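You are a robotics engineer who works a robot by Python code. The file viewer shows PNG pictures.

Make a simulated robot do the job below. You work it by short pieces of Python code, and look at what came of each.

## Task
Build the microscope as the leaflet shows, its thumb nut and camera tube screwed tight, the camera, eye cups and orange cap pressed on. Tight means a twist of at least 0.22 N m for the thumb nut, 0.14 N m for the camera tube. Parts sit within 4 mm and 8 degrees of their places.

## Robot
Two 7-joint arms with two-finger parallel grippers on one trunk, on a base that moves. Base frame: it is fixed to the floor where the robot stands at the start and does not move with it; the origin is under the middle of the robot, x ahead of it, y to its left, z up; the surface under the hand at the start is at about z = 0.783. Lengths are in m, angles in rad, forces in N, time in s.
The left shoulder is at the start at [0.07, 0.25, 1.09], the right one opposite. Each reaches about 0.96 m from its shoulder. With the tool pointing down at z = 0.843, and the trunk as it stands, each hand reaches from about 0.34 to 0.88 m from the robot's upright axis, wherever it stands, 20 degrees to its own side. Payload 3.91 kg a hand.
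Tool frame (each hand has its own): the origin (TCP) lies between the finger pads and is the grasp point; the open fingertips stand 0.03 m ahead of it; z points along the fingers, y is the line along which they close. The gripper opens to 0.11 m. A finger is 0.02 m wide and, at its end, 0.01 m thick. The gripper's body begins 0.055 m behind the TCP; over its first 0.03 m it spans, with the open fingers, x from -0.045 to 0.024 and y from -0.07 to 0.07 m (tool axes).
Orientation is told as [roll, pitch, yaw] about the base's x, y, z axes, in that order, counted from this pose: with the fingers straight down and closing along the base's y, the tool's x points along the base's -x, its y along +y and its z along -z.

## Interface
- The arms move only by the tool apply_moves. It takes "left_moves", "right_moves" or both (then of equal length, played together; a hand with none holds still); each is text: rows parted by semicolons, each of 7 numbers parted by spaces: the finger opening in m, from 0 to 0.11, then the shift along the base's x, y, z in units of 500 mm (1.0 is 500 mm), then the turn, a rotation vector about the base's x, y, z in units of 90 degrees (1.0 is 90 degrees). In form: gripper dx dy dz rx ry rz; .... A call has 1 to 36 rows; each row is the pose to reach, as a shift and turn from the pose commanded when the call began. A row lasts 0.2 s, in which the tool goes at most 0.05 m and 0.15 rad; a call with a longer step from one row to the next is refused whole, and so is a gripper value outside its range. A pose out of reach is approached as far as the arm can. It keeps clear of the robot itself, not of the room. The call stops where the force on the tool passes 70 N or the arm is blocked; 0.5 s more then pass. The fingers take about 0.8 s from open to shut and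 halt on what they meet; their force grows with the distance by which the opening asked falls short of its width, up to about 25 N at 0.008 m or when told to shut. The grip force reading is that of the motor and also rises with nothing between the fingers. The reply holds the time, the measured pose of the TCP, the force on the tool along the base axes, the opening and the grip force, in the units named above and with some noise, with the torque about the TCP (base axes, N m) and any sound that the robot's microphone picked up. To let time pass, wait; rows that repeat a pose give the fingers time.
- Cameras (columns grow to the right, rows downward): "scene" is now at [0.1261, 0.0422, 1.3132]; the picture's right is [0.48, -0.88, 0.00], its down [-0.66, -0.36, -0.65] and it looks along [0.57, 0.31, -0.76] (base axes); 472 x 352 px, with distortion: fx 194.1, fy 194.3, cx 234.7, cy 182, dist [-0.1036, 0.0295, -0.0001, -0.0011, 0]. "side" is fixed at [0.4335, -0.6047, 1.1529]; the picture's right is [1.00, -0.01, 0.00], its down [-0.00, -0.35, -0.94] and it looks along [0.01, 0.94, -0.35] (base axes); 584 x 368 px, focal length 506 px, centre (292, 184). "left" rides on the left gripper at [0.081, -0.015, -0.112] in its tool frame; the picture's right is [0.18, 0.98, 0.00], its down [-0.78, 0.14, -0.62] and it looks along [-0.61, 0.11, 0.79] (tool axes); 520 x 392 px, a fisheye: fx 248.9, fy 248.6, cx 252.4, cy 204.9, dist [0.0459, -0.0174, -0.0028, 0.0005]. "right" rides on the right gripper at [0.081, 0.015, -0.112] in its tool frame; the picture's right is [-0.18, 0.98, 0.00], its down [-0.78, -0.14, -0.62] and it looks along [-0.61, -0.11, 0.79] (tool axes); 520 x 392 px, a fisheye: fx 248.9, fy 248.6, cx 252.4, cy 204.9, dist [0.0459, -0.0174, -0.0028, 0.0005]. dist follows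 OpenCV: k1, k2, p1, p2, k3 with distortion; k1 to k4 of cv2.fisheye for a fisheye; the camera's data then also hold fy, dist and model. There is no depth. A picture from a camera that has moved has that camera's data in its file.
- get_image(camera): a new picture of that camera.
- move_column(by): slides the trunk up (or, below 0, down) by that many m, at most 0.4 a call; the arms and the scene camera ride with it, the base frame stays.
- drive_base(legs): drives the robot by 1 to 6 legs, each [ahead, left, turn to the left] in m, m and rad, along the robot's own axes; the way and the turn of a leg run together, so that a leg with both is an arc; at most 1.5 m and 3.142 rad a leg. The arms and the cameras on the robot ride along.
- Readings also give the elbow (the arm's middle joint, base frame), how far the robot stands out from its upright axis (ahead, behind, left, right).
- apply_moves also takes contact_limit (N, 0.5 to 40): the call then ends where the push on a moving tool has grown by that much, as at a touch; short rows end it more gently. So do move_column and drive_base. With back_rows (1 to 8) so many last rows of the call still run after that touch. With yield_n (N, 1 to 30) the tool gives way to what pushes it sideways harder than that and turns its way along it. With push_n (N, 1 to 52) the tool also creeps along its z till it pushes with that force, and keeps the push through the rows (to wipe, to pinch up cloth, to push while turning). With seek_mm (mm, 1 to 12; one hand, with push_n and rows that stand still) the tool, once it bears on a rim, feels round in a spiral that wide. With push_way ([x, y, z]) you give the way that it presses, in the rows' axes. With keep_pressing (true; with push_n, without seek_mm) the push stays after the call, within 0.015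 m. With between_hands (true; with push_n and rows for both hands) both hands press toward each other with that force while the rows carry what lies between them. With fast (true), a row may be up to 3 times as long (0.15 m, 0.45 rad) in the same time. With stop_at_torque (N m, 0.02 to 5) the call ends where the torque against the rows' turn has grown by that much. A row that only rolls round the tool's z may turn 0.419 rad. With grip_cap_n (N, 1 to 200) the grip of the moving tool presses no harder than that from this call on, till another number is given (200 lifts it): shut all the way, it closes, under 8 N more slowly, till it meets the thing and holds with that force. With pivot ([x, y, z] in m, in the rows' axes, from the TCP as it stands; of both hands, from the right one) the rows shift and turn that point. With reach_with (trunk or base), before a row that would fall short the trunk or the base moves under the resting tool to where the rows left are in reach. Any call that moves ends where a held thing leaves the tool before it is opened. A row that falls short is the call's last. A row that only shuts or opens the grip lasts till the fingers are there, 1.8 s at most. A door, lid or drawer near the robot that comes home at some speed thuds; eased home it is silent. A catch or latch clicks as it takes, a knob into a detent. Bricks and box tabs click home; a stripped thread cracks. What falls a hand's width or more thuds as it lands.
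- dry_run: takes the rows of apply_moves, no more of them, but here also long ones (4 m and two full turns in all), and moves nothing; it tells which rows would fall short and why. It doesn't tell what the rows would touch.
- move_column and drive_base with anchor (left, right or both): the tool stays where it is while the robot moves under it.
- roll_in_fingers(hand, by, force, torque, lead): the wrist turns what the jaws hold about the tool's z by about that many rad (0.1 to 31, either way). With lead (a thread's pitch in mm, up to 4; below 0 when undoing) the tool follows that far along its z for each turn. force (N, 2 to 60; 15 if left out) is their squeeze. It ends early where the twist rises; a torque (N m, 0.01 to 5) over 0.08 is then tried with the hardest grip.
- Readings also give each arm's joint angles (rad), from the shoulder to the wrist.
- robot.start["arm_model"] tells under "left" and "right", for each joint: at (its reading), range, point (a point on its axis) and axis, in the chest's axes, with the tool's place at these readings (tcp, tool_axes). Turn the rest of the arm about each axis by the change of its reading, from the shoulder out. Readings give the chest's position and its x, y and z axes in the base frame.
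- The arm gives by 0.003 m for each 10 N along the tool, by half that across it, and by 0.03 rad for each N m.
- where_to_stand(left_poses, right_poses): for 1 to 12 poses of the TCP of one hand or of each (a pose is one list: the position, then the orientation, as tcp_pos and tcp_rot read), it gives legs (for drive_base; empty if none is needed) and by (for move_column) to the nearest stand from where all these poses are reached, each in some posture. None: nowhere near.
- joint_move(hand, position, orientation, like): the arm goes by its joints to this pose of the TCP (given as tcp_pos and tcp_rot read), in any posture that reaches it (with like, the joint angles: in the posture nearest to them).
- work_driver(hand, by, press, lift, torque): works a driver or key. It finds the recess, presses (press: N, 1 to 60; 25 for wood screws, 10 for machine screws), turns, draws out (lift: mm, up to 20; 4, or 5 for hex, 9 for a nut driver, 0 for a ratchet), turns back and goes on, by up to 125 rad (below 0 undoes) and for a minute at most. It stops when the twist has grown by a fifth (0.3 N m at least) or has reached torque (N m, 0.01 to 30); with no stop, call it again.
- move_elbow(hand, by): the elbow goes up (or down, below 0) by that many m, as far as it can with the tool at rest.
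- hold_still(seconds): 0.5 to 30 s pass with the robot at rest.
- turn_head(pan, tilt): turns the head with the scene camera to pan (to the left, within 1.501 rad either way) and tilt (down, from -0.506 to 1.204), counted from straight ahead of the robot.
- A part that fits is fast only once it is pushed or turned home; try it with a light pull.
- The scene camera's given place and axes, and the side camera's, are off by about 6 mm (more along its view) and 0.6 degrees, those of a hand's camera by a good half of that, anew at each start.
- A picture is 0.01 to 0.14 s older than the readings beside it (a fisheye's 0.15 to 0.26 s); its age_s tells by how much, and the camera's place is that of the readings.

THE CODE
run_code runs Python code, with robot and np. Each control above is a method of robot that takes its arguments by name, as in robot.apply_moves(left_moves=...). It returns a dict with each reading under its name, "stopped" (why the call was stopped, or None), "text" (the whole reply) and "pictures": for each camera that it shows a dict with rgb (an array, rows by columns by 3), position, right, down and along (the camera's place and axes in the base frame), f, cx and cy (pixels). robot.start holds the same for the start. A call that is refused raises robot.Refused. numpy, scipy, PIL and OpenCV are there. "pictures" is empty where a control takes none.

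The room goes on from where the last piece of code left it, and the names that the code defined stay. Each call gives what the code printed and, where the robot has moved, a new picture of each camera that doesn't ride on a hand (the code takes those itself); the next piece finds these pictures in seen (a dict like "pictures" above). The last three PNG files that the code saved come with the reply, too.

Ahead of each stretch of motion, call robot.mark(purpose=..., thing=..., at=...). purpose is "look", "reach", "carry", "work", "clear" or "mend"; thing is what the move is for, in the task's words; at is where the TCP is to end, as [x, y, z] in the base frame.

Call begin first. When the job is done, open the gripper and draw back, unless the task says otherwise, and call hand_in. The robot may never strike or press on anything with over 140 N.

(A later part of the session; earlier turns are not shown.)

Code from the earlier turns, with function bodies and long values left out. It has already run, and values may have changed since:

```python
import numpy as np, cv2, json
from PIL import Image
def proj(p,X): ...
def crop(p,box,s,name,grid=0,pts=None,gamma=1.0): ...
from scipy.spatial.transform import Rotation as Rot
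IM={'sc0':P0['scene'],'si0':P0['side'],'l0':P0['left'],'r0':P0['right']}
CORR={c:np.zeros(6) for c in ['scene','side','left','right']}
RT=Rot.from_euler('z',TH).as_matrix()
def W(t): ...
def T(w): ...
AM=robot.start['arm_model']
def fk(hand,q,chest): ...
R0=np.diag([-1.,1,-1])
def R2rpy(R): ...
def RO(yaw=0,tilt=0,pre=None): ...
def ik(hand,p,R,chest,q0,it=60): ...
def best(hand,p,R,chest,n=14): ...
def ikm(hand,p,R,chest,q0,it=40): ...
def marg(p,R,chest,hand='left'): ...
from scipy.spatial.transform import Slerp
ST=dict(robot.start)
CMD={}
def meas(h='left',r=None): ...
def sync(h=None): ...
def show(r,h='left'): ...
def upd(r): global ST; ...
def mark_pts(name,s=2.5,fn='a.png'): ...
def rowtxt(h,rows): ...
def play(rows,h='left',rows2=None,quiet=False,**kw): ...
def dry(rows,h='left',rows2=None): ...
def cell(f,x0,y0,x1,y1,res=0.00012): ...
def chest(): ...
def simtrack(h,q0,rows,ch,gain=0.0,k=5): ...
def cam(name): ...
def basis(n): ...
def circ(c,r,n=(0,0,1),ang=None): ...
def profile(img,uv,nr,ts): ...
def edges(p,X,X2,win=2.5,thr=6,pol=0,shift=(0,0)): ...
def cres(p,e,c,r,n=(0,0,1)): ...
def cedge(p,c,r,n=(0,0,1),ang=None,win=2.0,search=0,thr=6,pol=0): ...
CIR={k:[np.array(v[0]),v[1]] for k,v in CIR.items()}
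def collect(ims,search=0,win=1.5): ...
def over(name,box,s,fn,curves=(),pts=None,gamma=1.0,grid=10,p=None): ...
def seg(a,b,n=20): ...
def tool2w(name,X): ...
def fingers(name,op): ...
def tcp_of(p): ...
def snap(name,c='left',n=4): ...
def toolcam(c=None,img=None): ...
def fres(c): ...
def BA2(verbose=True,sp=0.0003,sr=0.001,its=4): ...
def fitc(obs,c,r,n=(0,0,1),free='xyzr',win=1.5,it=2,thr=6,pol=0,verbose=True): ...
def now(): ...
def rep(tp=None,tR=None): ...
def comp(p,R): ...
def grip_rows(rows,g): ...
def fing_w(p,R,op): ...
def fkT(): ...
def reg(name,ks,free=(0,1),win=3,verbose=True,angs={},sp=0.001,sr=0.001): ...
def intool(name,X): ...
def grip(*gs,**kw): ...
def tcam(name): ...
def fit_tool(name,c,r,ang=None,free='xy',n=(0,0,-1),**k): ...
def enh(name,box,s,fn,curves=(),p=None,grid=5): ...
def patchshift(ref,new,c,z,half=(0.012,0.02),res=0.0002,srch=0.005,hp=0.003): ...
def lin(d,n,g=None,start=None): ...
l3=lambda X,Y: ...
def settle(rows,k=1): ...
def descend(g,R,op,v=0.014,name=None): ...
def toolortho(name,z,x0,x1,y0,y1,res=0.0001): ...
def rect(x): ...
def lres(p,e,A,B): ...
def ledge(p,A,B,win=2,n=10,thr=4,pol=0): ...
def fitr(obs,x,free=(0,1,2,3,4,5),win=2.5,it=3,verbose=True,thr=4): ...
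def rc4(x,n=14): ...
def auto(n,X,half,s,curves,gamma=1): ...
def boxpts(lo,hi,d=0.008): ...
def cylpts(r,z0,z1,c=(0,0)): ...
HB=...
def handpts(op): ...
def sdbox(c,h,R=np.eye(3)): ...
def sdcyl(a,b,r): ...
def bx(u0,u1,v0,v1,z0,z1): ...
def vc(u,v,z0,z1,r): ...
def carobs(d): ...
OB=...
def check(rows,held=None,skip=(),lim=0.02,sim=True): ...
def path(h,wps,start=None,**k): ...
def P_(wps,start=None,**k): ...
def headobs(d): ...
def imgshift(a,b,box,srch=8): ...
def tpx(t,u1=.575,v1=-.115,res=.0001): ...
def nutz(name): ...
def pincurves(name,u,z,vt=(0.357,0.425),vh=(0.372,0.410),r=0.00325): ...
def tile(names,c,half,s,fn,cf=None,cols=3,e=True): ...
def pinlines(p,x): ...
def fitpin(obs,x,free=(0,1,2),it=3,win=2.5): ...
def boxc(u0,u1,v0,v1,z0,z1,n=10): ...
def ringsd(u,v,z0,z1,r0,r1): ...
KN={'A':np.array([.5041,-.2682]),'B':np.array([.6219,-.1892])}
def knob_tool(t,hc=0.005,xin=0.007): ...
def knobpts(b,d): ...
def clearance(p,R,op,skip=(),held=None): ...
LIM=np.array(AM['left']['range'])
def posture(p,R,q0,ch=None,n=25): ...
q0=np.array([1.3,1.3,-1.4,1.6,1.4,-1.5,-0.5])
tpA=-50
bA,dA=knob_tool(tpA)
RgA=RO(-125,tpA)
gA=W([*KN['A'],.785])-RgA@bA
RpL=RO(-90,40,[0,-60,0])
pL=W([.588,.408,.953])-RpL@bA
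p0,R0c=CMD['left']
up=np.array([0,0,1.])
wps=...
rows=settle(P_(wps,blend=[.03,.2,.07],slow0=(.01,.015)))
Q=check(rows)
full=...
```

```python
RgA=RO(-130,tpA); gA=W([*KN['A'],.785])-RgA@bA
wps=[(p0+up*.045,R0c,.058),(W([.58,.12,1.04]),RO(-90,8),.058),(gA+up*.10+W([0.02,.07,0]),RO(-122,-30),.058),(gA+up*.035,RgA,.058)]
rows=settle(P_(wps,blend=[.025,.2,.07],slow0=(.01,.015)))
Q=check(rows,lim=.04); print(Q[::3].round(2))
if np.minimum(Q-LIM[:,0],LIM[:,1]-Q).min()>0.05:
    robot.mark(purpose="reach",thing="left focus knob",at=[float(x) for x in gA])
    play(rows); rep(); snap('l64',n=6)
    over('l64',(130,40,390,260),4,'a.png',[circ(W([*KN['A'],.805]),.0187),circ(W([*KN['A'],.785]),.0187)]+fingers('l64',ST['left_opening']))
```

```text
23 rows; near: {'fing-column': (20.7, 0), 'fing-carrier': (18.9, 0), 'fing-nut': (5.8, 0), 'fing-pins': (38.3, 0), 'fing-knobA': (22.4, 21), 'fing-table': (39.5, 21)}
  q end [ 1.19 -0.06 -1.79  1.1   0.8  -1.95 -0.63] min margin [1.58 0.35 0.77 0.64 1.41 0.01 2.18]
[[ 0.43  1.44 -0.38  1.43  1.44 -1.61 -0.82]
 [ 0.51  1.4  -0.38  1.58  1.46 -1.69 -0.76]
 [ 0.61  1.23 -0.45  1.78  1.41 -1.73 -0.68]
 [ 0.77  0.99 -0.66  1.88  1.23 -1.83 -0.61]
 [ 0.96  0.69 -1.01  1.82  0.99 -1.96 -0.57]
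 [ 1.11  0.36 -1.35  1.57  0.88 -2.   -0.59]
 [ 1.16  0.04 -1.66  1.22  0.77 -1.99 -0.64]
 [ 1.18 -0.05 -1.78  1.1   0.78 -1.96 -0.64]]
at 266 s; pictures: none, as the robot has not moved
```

```python
RgA=RO(-150,tpA); gA=W([*KN['A'],.785])-RgA@bA
wps=[(p0+up*.045,R0c,.058),(W([.58,.12,1.04]),RO(-105,8),.058),(gA+up*.10+W([0.02,.07,0]),RO(-142,-30),.058),(gA+up*.035,RgA,.058)]
rows=settle(P_(wps,blend=[.025,.2,.07],slow0=(.01,.015)))
Q=check(rows,lim=.04); print(Q[::3].round(2))
d=dry(rows)
if np.minimum(Q-LIM[:,0],LIM[:,1]-Q).min()>0.05 and 'every row is in reach' in d['text']:
    robot.mark(purpose="reach",thing="left focus knob",at=[float(x) for x in gA])
    play(rows); rep(); snap('l64',n=6)
    over('l64',(130,40,390,260),4,'a.png',[circ(W([*KN['A'],.805]),.0187),circ(W([*KN['A'],.785]),.0187)]+fingers('l64',ST['left_opening']))
```

```text
23 rows; near: {'fing-column': (20.7, 0), 'fing-carrier': (18.9, 0), 'fing-nut': (5.8, 0), 'fing-pins': (38.3, 0), 'fing-knobA': (22.4, 21), 'fing-table': (39.5, 21)}
  q end [ 1.12  0.06 -1.73  1.35  0.52 -1.9  -0.86] min margin [1.58 0.47 0.83 0.62 1.4  0.07 2.09]
[[ 0.43  1.44 -0.38  1.43  1.44 -1.61 -0.82]
 [ 0.51  1.4  -0.38  1.58  1.46 -1.7  -0.83]
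 [ 0.62  1.23 -0.46  1.76  1.42 -1.75 -0.88]
 [ 0.77  1.   -0.66  1.87  1.25 -1.82 -0.89]
 [ 0.93  0.72 -1.    1.87  0.95 -1.91 -0.87]
 [ 1.06  0.42 -1.33  1.69  0.75 -1.94 -0.9 ]
 [ 1.11  0.14 -1.63  1.44  0.54 -1.92 -0.89]
 [ 1.12  0.06 -1.72  1.35  0.51 -1.9  -0.87]]
23 rows: every row is in reach
t=271.3 stop: None | T [ 0.4905 -0.2768  0.8504] rot [   0.06   49.85 -149.87] F [0.3 0.5 0.4] M [-0.05  0.   -0.02] open 0.0576 grip 0.0
   q [1.178, 0.063, -1.803, 1.367, 0.6, -1.876, -0.806] elbow [ 0.4235 -0.003   1.0966]
    left joints allow a turn about the tool's z of: [2.443, -4.538]
   err mm [ 2.4  0.7 -1.5] deg [-0.11  0.11  0.09]
now T [ 0.4916 -0.2772  0.8516] rot [   0.05   49.77 -149.82] | vs cmd mm [ 3.5  0.3 -0.3] deg [-0.15  0.18  0.14]
at 271 s; pictures: scene, side, a.png
```

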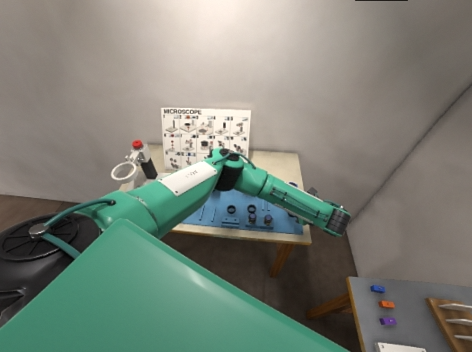

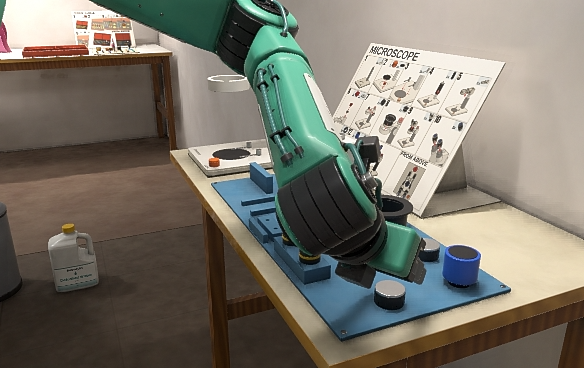

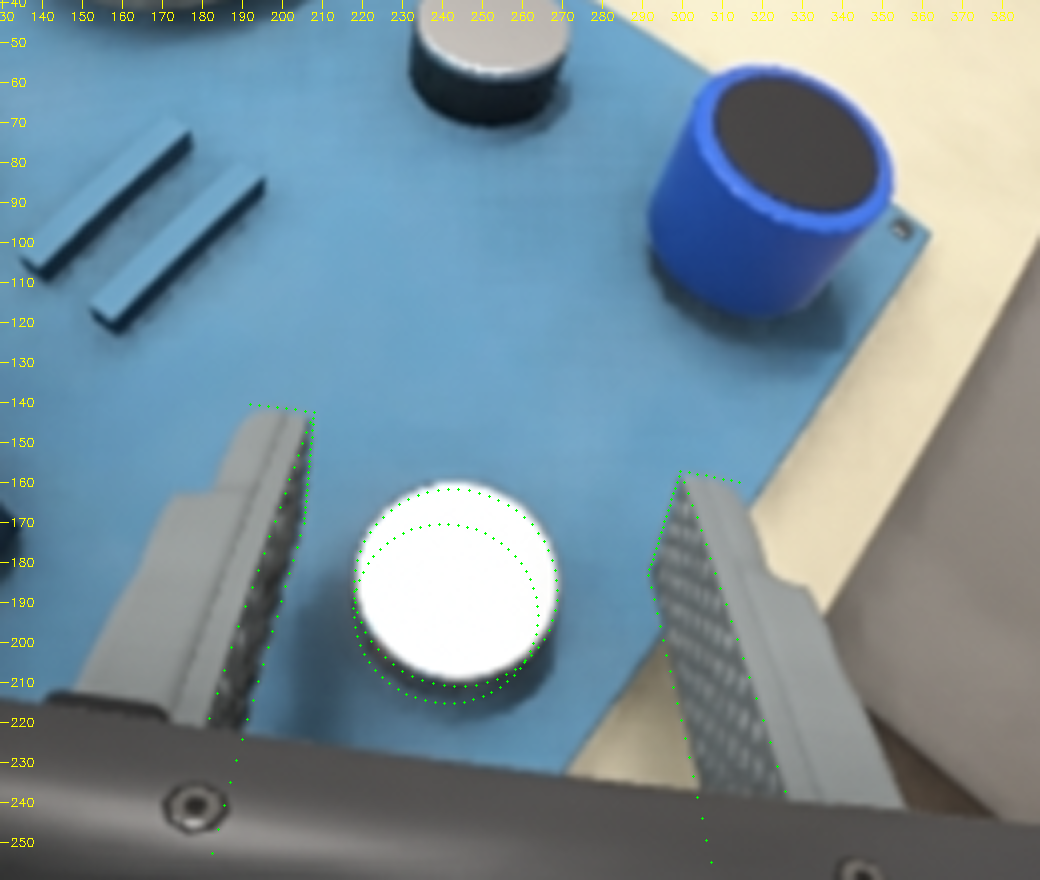

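```python
c,rr=fitc([('l64',None)],W([*KN['A'],.805]),.0187,free='xyr',win=3)
KN['A']=T(c)[:2]; gA=W([*KN['A'],.785])-RgA@bA
pn,_=IM['l64']['tcp']; e=pn-CMD['left'][0]; print('track err',T(e)*1000)
descend(gA-0.4*e*[1,1,0],RgA,.052,name='l65')
c,rr=fitc([('l65',None)],c,rr,free='xy',win=3)
print('top in tool',intool('l65',c)*1000,'want',(bA-dA*.02)*1000)
over('l65',(170,90,350,230),5,'a.png',[circ(c,rr)]+fingers('l65',ST['left_opening']));
```

```text
fit [ 0.5053 -0.2676  0.805 ] r 0.0185 n [45] med 0.10
track err [ 3.5003  0.2559 -0.3113]
t=273.3 stop: None | T [ 0.4901 -0.2754  0.8162] rot [  -0.17   49.73 -149.92] F [-0.4  0.3 -1. ] M [ 0.05 -0.02  0.01] open 0.0513 grip 0.1
   q [1.131, 0.044, -1.827, 1.297, 0.569, -1.826, -0.798] elbow [ 0.4154 -0.0084  1.0786]
    left joints allow a turn about the tool's z of: [2.443, -4.538]
   err mm [ 2.2  1.5 -0.7] deg [-0.04  0.29  0.21]
now T [ 0.4908 -0.2748  0.816 ] rot [  -0.18   49.89 -149.88] | vs cmd mm [ 2.9  2.1 -1. ] deg [0.04 0.16 0.26]
fit [ 0.504  -0.2687  0.805 ] r 0.0185 n [45] med 0.24
top in tool [ 0.9058  1.4144 18.0822] want [ 2.7302  0.     21.8354]
at 273 s; pictures: scene, side, a.png
```

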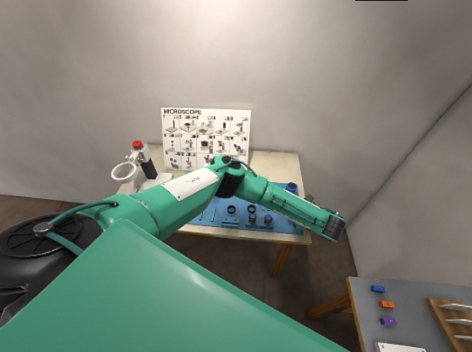

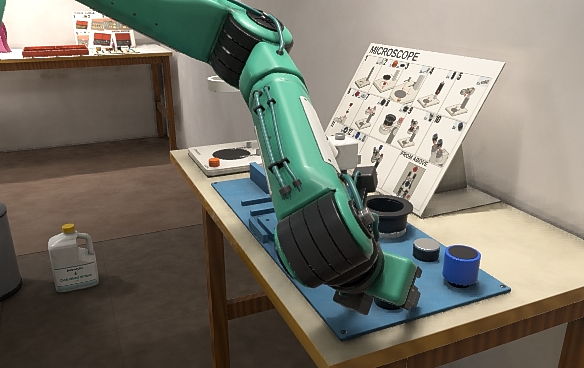

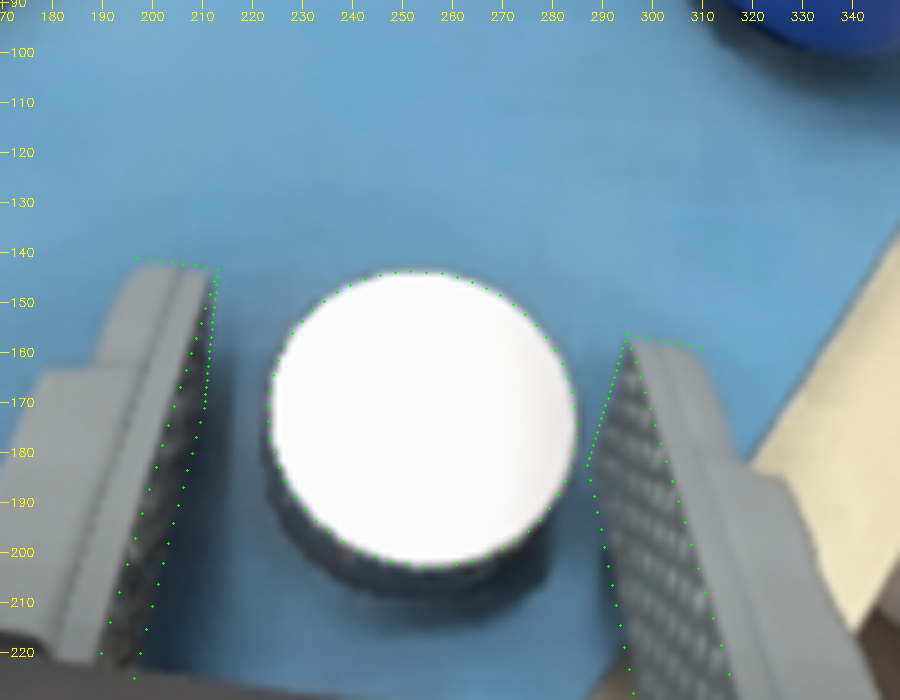

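```python
grip(.043,.029); snap('l66',n=6); rep()
nA=-dA
cA,rA=fit_tool('l66',np.array([.0009,0,.0181]),.0185,free='xyr',n=nA,win=3)
cs=[tool2w('l66',circ(cA,rA,nA))]
over('l66',(170,90,350,230),5,'a.png',cs+fingers('l66',ST['left_opening']));
```

```text
t=274.5 stop: None | T [ 0.49   -0.2759  0.8162] rot [  -0.34   49.96 -150.1 ] F [-0.5  0.7  0. ] M [0.03 0.01 0.  ] open 0.0368 grip 20.5
   q [1.131, 0.042, -1.827, 1.295, 0.571, -1.827, -0.801] elbow [ 0.4136 -0.0081  1.077 ]
    left_mean force: [-0.02, -0.1, -0.05] / right_mean force: [-0.03, -0.24, 0.0] / left joints allow a turn about the tool's z of: [2.443, -4.538]
   err mm [ 2.1  1.  -0.7] deg [0.17 0.14 0.17]
now T [ 0.49   -0.2753  0.8164] rot [  -0.31   49.91 -150.02] | vs cmd mm [ 2.1  1.7 -0.6] deg [0.13 0.18 0.22]
tool [ 1.43 -0.15 18.73] r 18.37
at 275 s; pictures: scene, side, a.png
```

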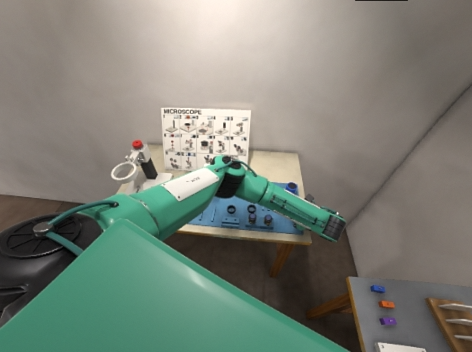

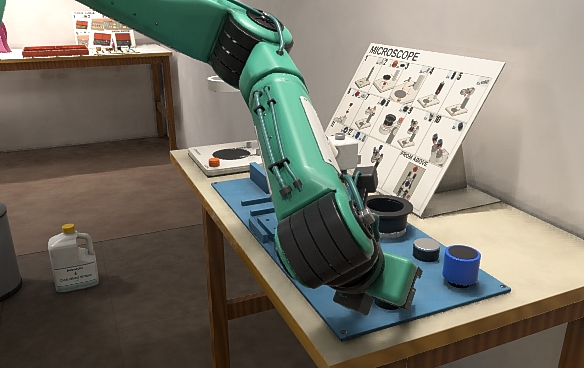

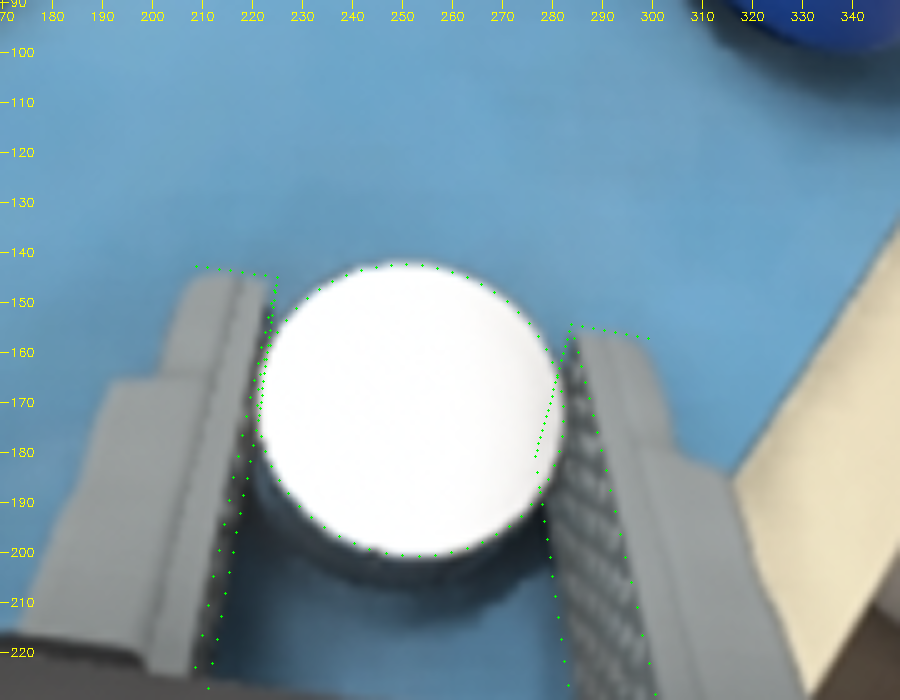

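```python
bA=cA+dA*.02; HK=knobpts(bA,dA); OB.pop('knobA',None)
PIN=np.array([.5882,.953])
pL=W([PIN[0],.408,PIN[1]])-RpL@bA
def vcam(p,R):
    t=tcam('l66'); q=dict(t); q['position']=p+R@t['position']
    for k in('right','down','along'): q[k]=R@t[k]
    return q
for off in([-.02,.055,.05],[-.03,.06,.035],[-.025,.05,.045],[-.035,.06,.04]):
    q=vcam(pL+W(off),RpL); print(off,proj(q,[W([PIN[0],.426,PIN[1]]),W([PIN[0],.408,PIN[1]])]).round(0).tolist(),clearance(pL+W(off),RpL,.037,held=HK))
print(clearance(pL,RpL,.045,skip=('pins',)))
p0,R0c=CMD['left']
pre=pL+W([-.033,.06,.04])
wps=[(p0+up*.09+W([0,.02,0]),RO(-145,-38),.026),(W([.53,.05,1.05]),RO(-115,5),.026),(W([.53,.36,1.085]),RO(-92,22,[0,-25,0]),.026),(W([.53,.49,1.06]),RO(-90,35,[0,-48,0]),.026),(pre,RpL,.026)]
rows=settle(P_(wps,start=(p0,R0c,.026),blend=[.05,.15,.1,.05],slow0=(.01,.012)))
Q=check(rows,held=HK,lim=.04); print(Q[::3].round(2)); dry(rows+[(pL+W([0,.022,0]),RpL,.026),(pL,RpL,.026)]);
```

```text
[-0.02, 0.055, 0.05] [[210.0, 141.0], [211.0, 149.0]] [(44.3, 'held-carrier'), (45.6, 'fing-carrier'), (48.4, 'held-pins')]
[-0.03, 0.06, 0.035] [[231.0, 145.0], [230.0, 153.0]] [(39.5, 'held-carrier'), (44.6, 'fing-carrier'), (48.1, 'held-pins')]
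[-0.025, 0.05, 0.045] [[219.0, 137.0], [218.0, 146.0]] [(36.0, 'held-carrier'), (38.6, 'fing-carrier'), (43.0, 'held-pins')]
[-0.035, 0.06, 0.04] [[230.0, 138.0], [229.0, 146.0]] [(38.3, 'held-carrier'), (42.3, 'fing-carrier'), (51.8, 'held-pins')]
[(1.7, 'body-carrier'), (1.8, 'fing-carrier'), (17.9, 'fing-nut')]
27 rows; near: {'body-table': (34.5, 0), 'fing-table': (6.3, 0), 'held-table': (2.3, 0), 'held-carrier': (39.1, 25)}
  q end [ 2.11  2.13 -2.17  1.39  2.53 -0.99 -2.73] min margin [0.86 0.43 0.4  0.46 0.3  0.12 0.26]
[[ 1.14  0.05 -1.82  1.31  0.59 -1.83 -0.8 ]
 [ 1.23  0.21 -1.67  1.54  0.79 -1.88 -0.78]
 [ 1.26  0.59 -1.48  1.86  1.04 -1.81 -0.69]
 [ 1.25  0.98 -1.3   1.99  1.35 -1.67 -0.74]
 [ 1.21  1.38 -1.2   2.04  1.56 -1.45 -0.9 ]
 [ 1.17  1.77 -1.25  2.04  1.71 -1.11 -1.16]
 [ 1.29  2.02 -1.48  1.87  2.05 -0.85 -1.66]
 [ 1.75  2.09 -1.9   1.54  2.48 -0.9  -2.44]
 [ 2.05  2.12 -2.15  1.4   2.56 -0.97 -2.73]]
29 rows: every row is in reach
at 275 s; pictures: scene, side
```

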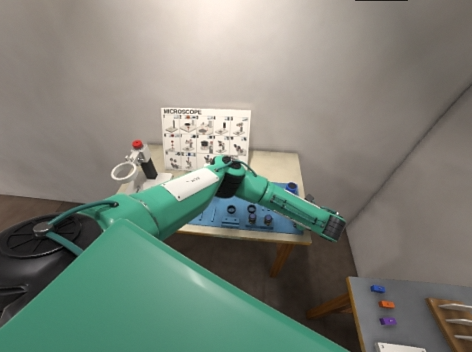

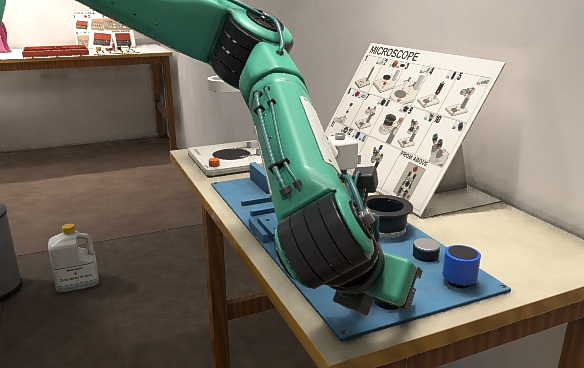

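```python
HB0=dict(HB)
def detail(p,R,op):
    H=handpts(op); out={}
    H['body']=boxpts([-.045,-.07,-.085],[.024,.07,-.055],.004); H['body2']=boxpts([-.047,-.072,-.235],[.047,.072,-.085],.006)
    for k in('fing','body','body2','cam'):
        Pt=T(p+H[k]@R.T); D=np.array([f(Pt) for f in OB['carrier']]); i,j=np.unravel_index(D.argmin(),D.shape); out[k]=(round(D.min()*1000,1),int(i),(H[k][j]*1000).round().tolist())
    return out
for phi in(-45,-50,-55,-60,-65,-70,-80,-90,-100):
    R=RO(-90,40,[0,phi,0]); p=W([PIN[0],.408,PIN[1]])-R@bA
    q,e,m=posture(p,R,Q[-1]); print(phi,'m %.2f e %.1f'%(m,e),detail(p,R,.042))
Image.fromarray(cv2.resize(IM['l66']['rgb'],None,fx=2,fy=2,interpolation=cv2.INTER_CUBIC)).save('a.png')
crop(seen['side'],(270,130,440,310),6,'b.png');
```

```text
-45 m 0.23 e 0.0 {'fing': (np.float64(-1.9), 3, [-2.0, 31.0, 30.0]), 'body': (np.float64(3.3), 0, [-45.0, -54.0, -55.0]), 'body2': (np.float64(30.8), 0, [-47.0, -60.0, -85.0]), 'cam': (np.float64(114.3), 0, [40.0, -22.0, -125.0])}
-50 m 0.21 e 0.0 {'fing': (np.float64(-0.8), 3, [-2.0, 31.0, 30.0]), 'body': (np.float64(2.3), 0, [-45.0, -42.0, -55.0]), 'body2': (np.float64(28.1), 0, [-47.0, -54.0, -85.0]), 'cam': (np.float64(113.0), 0, [40.0, -22.0, -125.0])}
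-55 m 0.20 e 0.0 {'fing': (np.float64(1.1), 3, [-2.0, 31.0, 30.0]), 'body': (np.float64(1.8), 0, [-45.0, -34.0, -55.0]), 'body2': (np.float64(26.0), 0, [-47.0, -42.0, -85.0]), 'cam': (np.float64(112.1), 0, [40.0, -22.0, -125.0])}
-60 m 0.20 e 0.0 {'fing': (np.float64(1.5), 3, [2.0, 31.0, 30.0]), 'body': (np.float64(1.6), 0, [-45.0, -26.0, -55.0]), 'body2': (np.float64(24.7), 0, [-47.0, -30.0, -85.0]), 'cam': (np.float64(111.7), 0, [40.0, -22.0, -125.0])}
-65 m 0.21 e 0.0 {'fing': (np.float64(3.7), 3, [2.0, 31.0, 30.0]), 'body': (np.float64(1.6), 0, [-45.0, -18.0, -55.0]), 'body2': (np.float64(23.8), 0, [-47.0, -24.0, -85.0]), 'cam': (np.float64(111.7), 0, [40.0, -22.0, -125.0])}
-70 m 0.22 e 0.0 {'fing': (np.float64(5.7), 3, [6.0, 28.0, 30.0]), 'body': (np.float64(1.6), 0, [-45.0, -14.0, -55.0]), 'body2': (np.float64(23.2), 0, [-47.0, -12.0, -85.0]), 'cam': (np.float64(111.7), 0, [40.0, -15.0, -125.0])}
-80 m 0.08 e 0.0 {'fing': (np.float64(6.0), 2, [-10.0, -21.0, 30.0]), 'body': (np.float64(1.6), 0, [-45.0, -6.0, -55.0]), 'body2': (np.float64(23.0), 0, [-47.0, 6.0, -85.0]), 'cam': (np.float64(111.7), 0, [40.0, -15.0, -125.0])}
-90 m 0.00 e 0.0 {'fing': (np.float64(6.0), 1, [-10.0, 21.0, 30.0]), 'body': (np.float64(1.6), 0, [-45.0, -2.0, -55.0]), 'body2': (np.float64(23.7), 0, [-47.0, 0.0, -85.0]), 'cam': (np.float64(111.7), 0, [40.0, -2.0, -125.0])}
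-100 m 0.00 e 27.0 {'fing': (np.float64(6.0), 2, [-10.0, -21.0, 30.0]), 'body': (np.float64(1.6), 0, [-45.0, 14.0, -55.0]), 'body2': (np.float64(24.2), 0, [-47.0, 18.0, -85.0]), 'cam': (np.float64(112.6), 0, [40.0, -2.0, -125.0])}
at 275 s; pictures: a.png, b.png
```

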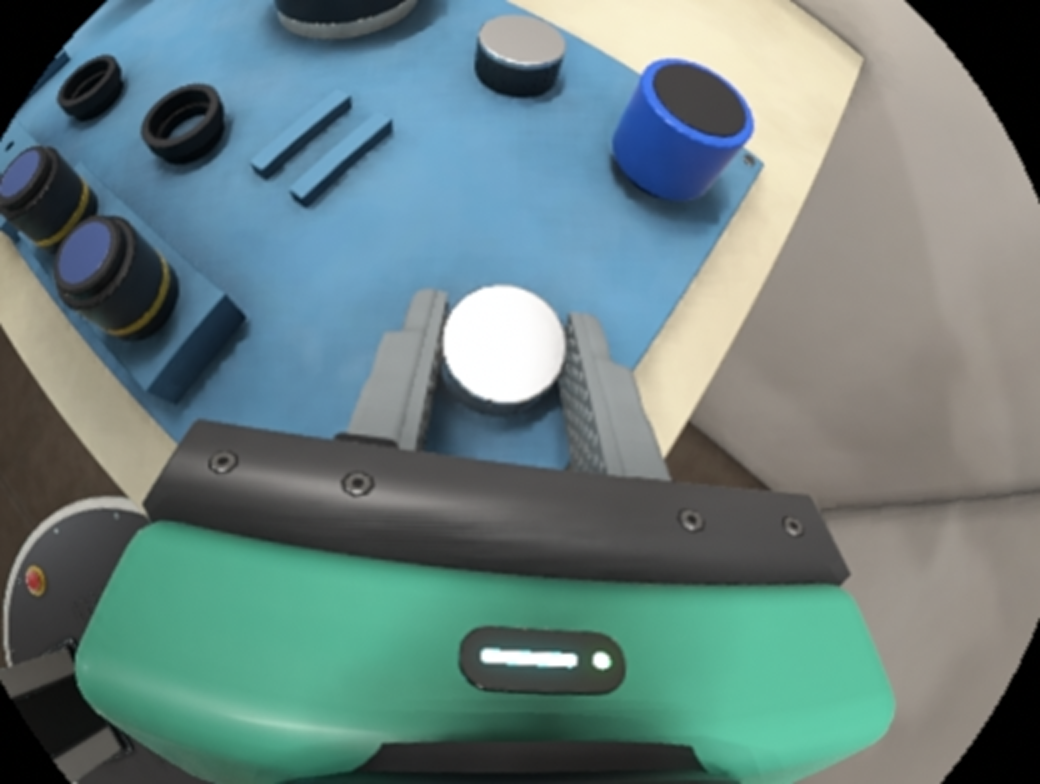

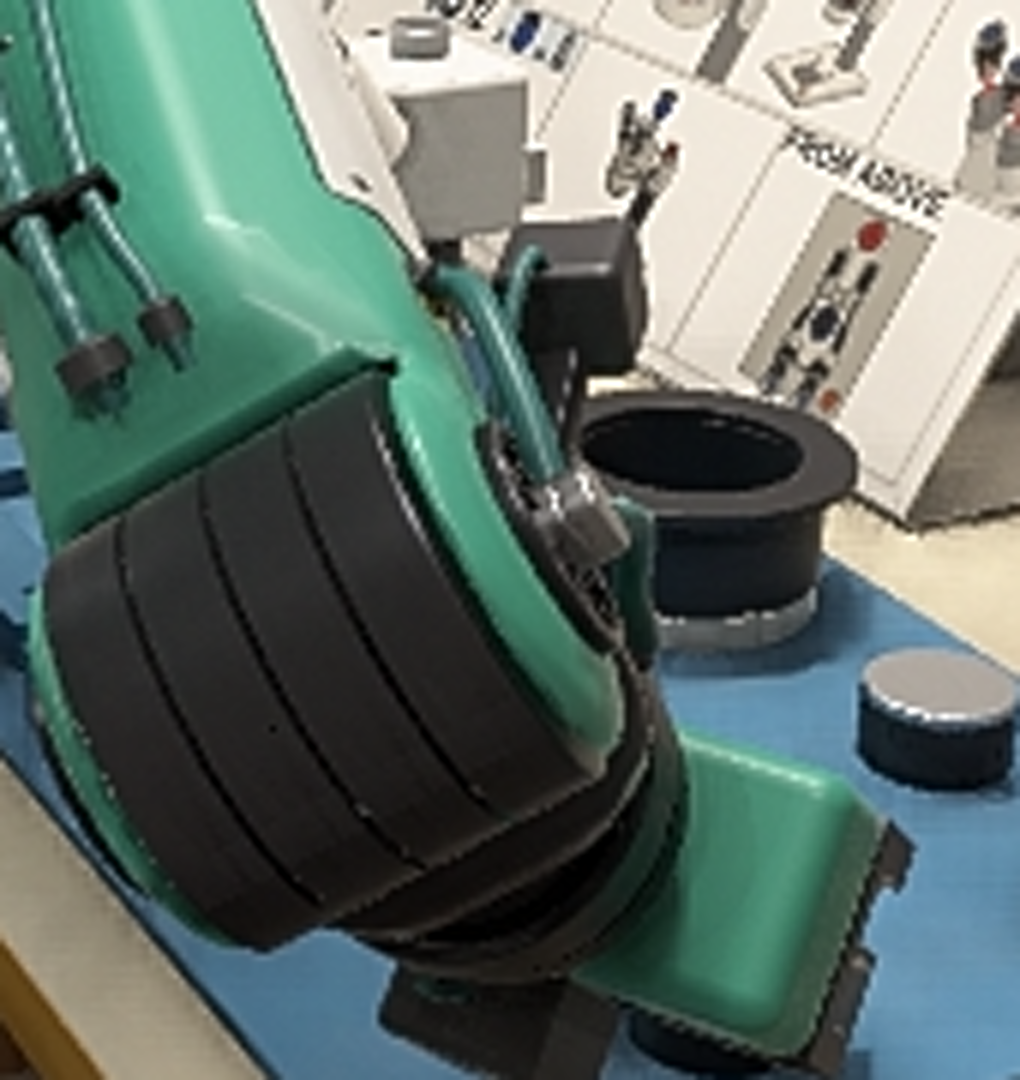

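```python
def handbox(p,R):
    c=[]
    for (x0,x1,y0,y1,z0,z1) in[(-.045,.024,-.07,.07,-.085,-.055)]:
        for z in(z0,z1):
            Q=[np.array([x0,y0,z]),np.array([x1,y0,z]),np.array([x1,y1,z]),np.array([x0,y1,z])]; c+=[p+seg(Q[i],Q[(i+1)%4],20)@R.T for i in range(4)]
    return c
ims=[]
for s,l in(('si5','l5'),('si6','l6'),('si23','l23'),('si26','l26'),('si37','l37'),('si55','l55')):
    p,R=IM[l]['tcp']; print(s,IM[s].get('t'),IM[l].get('t'),T(p),np.round(Rot.from_matrix(RT.T@R@R0.T).as_euler('xyz',degrees=True)))
    x,y=proj(cam(s),p-R[:,2]*.07)[0]; x=int(np.clip(x,65,519)); y=int(np.clip(y,65,303))
    ims.append(over(s,(x-65,y-65,x+65,y+65),4,None,handbox(p,R),grid=0))
Image.fromarray(np.vstack([np.hstack(ims[:3]),np.hstack(ims[3:])])).save('a.png')
```

```text
si5 18.4 18.4 [ 0.4418 -0.2458  0.8859] [0. 0. 0.]
si6 20.5 20.5 [ 0.446  -0.2379  0.8172] [-0. -0.  0.]
si23 55.4 55.4 [ 0.438  -0.0026  0.8664] [-0.  0.  0.]
si26 61.8 61.8 [0.5571 0.4261 0.8655] [-0.  0.  0.]
si37 94.2 94.2 [0.6412 0.3819 1.0945] [ -0.  38. -90.]
si55 146.8 146.8 [ 0.516  -0.2115  0.8682] [ 0.  0. 20.]
at 275 s; pictures: a.png
```

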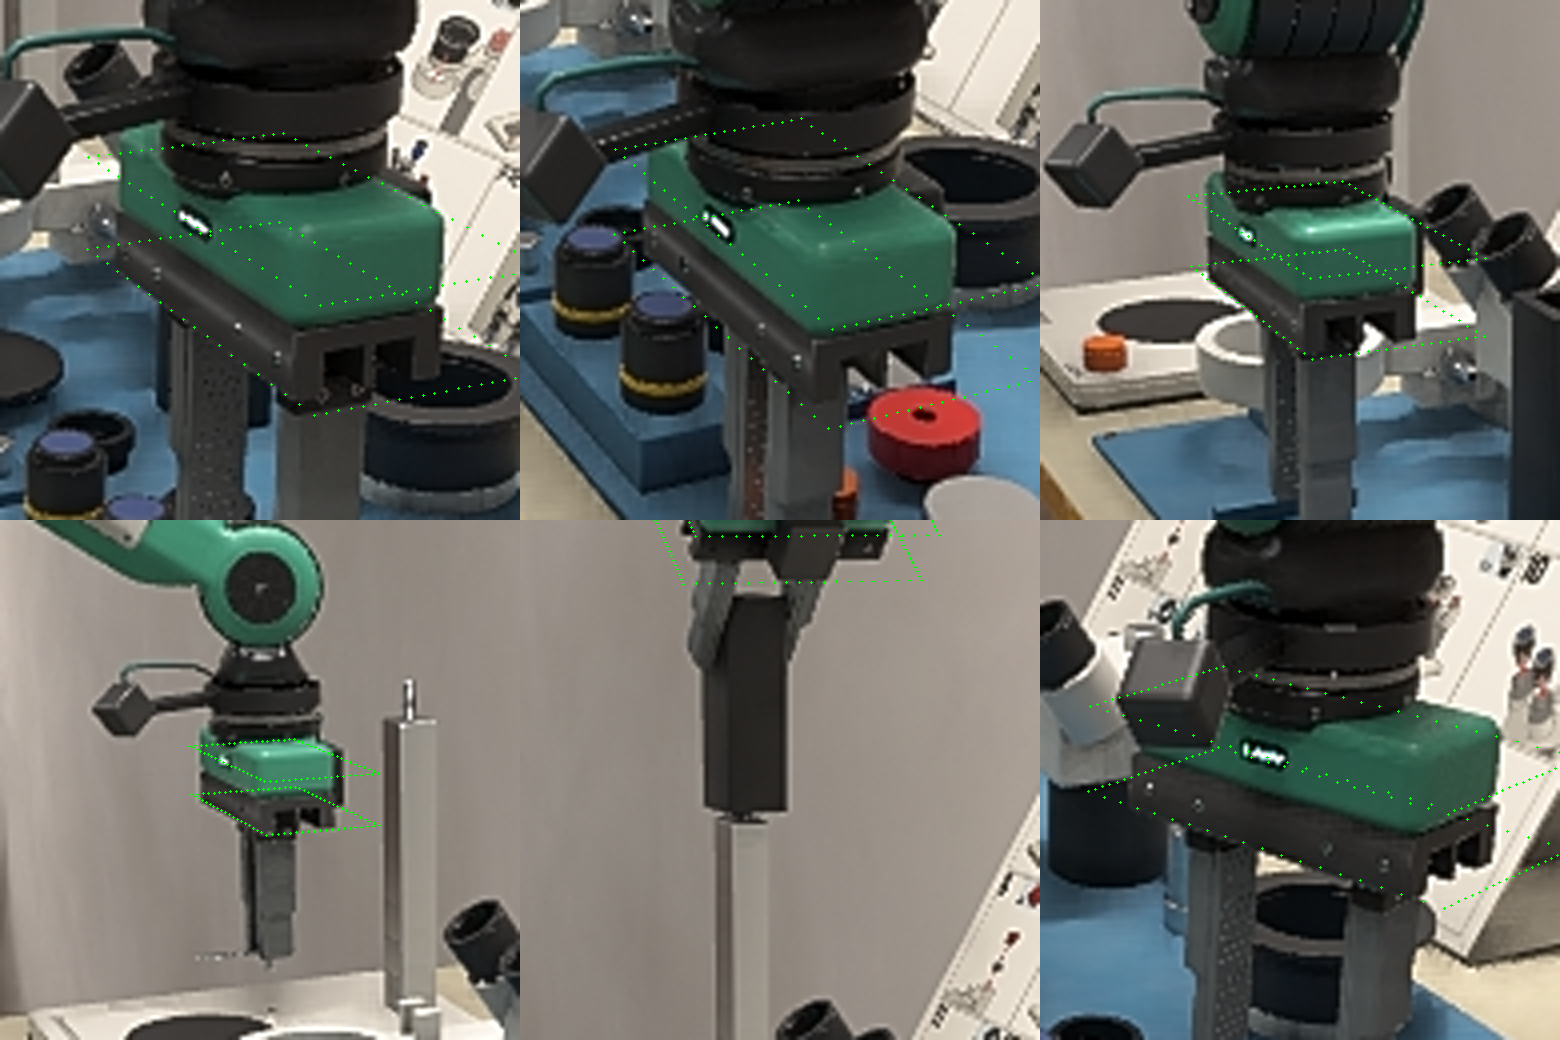

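```python
HB['body']=np.vstack([boxpts([-.025,-.07,-.11],[.025,.07,-.055],.006),boxpts([-.046,-.022,-.115],[-.02,.022,-.055],.005),cylpts(.045,-.235,-.10)])
RpL=RO(-90,40,[0,-64,0]); pL=W([PIN[0],.408,PIN[1]])-RpL@bA
print(clearance(pL,RpL,.043,skip=('pins',)))
pre=pL+W([-.04,.06,.04])
print(proj(vcam(pre,RpL),[W([PIN[0],.426,PIN[1]]),W([PIN[0],.408,PIN[1]])]).round(0).tolist())
wps=[(p0+up*.09+W([0,.02,0]),RO(-145,-38),.026),(W([.53,.05,1.05]),RO(-115,5),.026),(W([.52,.36,1.085]),RO(-92,22,[0,-25,0]),.026),(W([.51,.49,1.05]),RO(-90,35,[0,-50,0]),.026),(pre,RpL,.026)]
rows=settle(P_(wps,start=(p0,R0c,.026),blend=[.05,.15,.1,.05],slow0=(.01,.012)))
Q=check(rows,held=HK,lim=.04); d=dry(rows+[(pL+W([0,.022,0]),RpL,.026),(pL,RpL,.026)])
if 'every row is in reach' in d['text']:
    robot.mark(purpose="carry",thing="left focus knob",at=[float(x) for x in pL])
    play(rows); rep(); snap('l67',n=8)
    cs=pincurves('l67',PIN[0],PIN[1],(.356,.426),(.374,.408),r=.0038)+[circ(W([PIN[0],.408,PIN[1]]),.0095,W([0,1,0])),tool2w('l67',circ(cA,rA,nA))]+boxc(.6124,.661,.363,.420,.917,.9755,20)
    over('l67',(140,50,340,220),6,'a.png',cs)
    Image.fromarray(cv2.resize(IM['l67']['rgb'],None,fx=2,fy=2,interpolation=cv2.INTER_CUBIC)).save('b.png')
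```

```text
[(0.9, 'body-carrier'), (3.2, 'fing-carrier'), (19.7, 'fing-nut')]
[[229.0, 135.0], [228.0, 143.0]]
27 rows; near: {'body-table': (33.8, 0), 'fing-table': (6.3, 0), 'held-table': (2.3, 0), 'fing-carrier': (35.4, 22), 'held-carrier': (35.9, 24)}
  q end [ 2.19  2.19 -2.17  1.4   2.49 -1.   -2.77] min margin [0.78 0.37 0.39 0.44 0.34 0.12 0.22]
29 rows: every row is in reach
t=280.7 stop: None | T [0.5346 0.5012 0.9997] rot [  69.39  -16.5  -126.83] F [0.2 0.4 0.2] M [0. 0. 0.] open 0.0368 grip 21.2
   q [2.3, 2.246, -2.155, 1.414, 2.344, -1.061, -2.688] elbow [0.0522 0.5015 1.0873]
    left joints allow a turn about the tool's z of: [0.349, -5.934]
   err mm [ 0.1  2.2 -0.1] deg [-0.03  0.18  0.15]
now T [0.5338 0.5014 0.9994] rot [  69.56  -16.56 -126.99] | vs cmd mm [-0.7  2.4 -0.4] deg [-0.19  0.08  0.05]
at 281 s; pictures: scene, side, a.png, b.png
```

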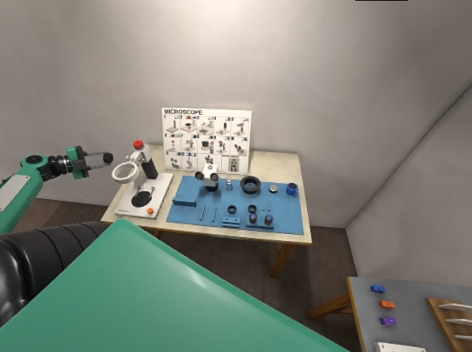

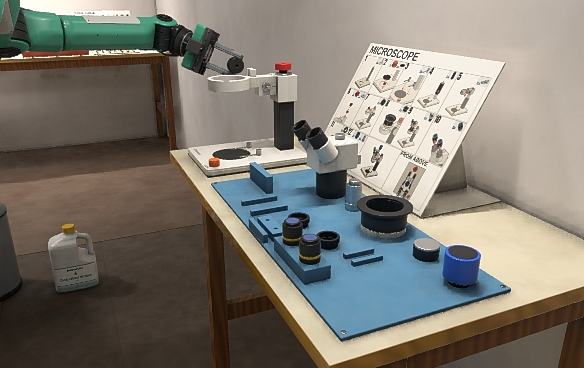

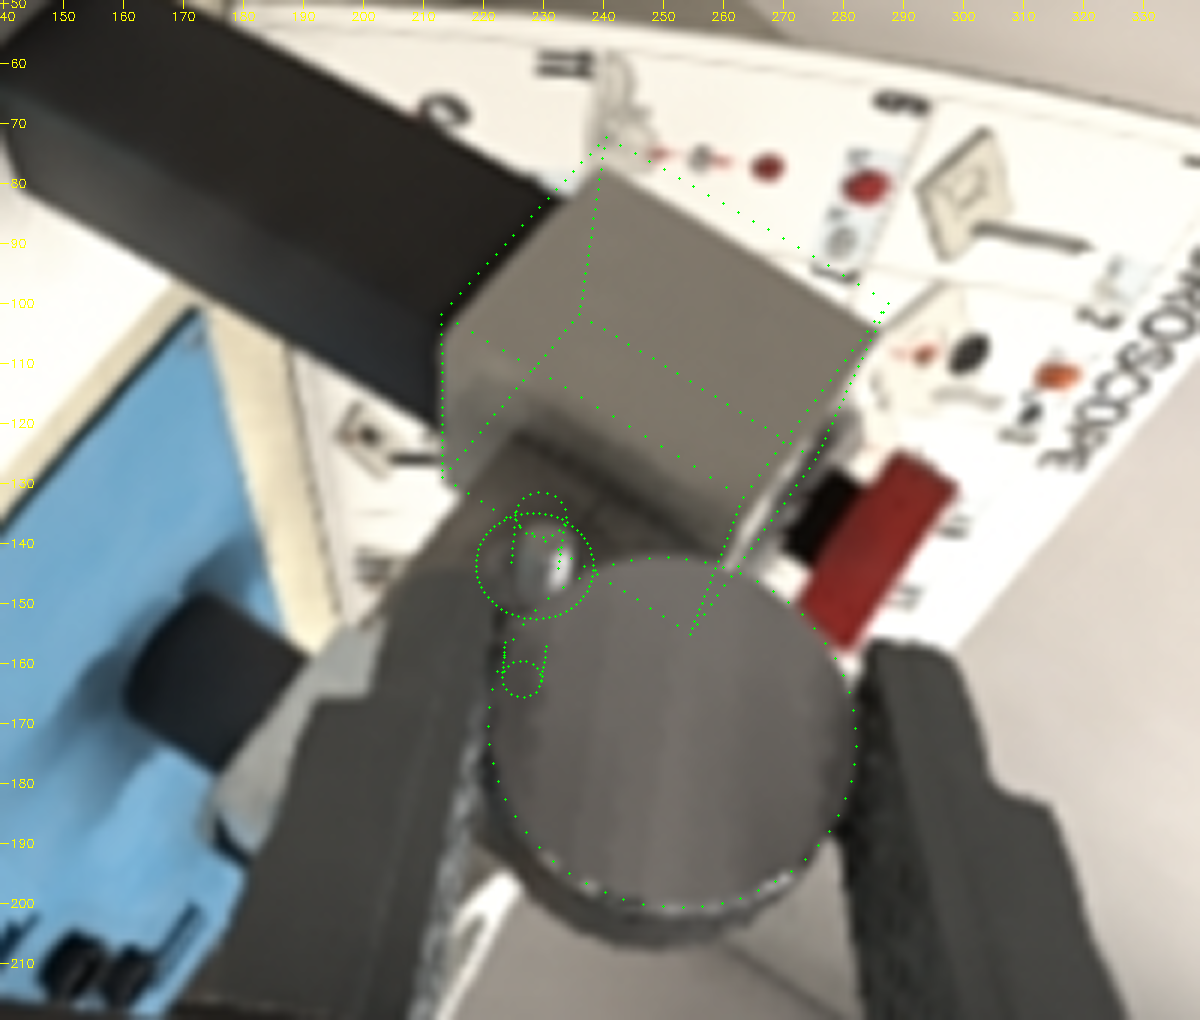

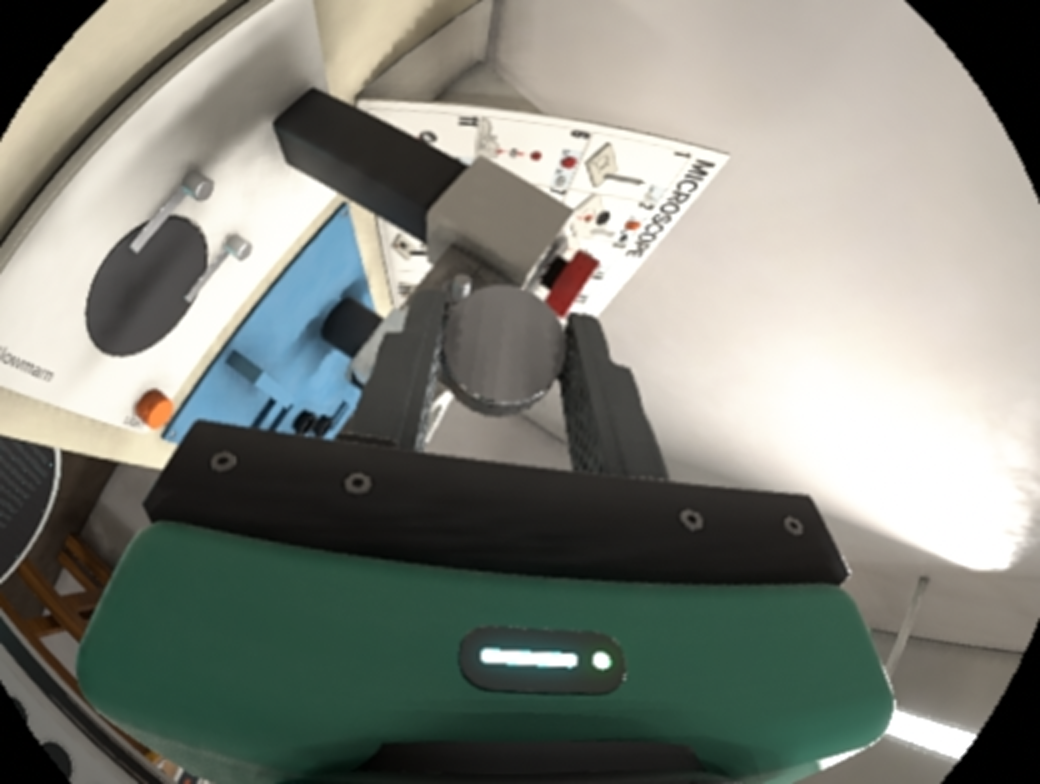

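```python
print(CORR['left'])
cs=pincurves('l67',PIN[0],PIN[1],(.356,.426),(.374,.408),r=.0038)+boxc(.6124,.661,.363,.420,.917,.9755,20)
cs+=[circ(CIR['recess'][0],.0455),circ(CIR['holeL'][0]+up*.010,.006),circ(CIR['holeR'][0]+up*.010,.006),circ(W([.6374,.3913,1.003]),.0188),circ(W([.6374,.3913,.991]),.0188)]+boxc(.620,.655,.369,.413,.7962,.917,20)+boxc(.570,.652,.0645,.121,.84,.894)
over('l67',(20,30,320,230),5,'a.png',cs,gamma=.8)
enh('l67',(205,115,265,170),16,'b.png',grid=5);
```

```text
[ 0.0006  0.0031  0.0061 -0.0044  0.0001  0.0027]
at 281 s; pictures: a.png, b.png
```

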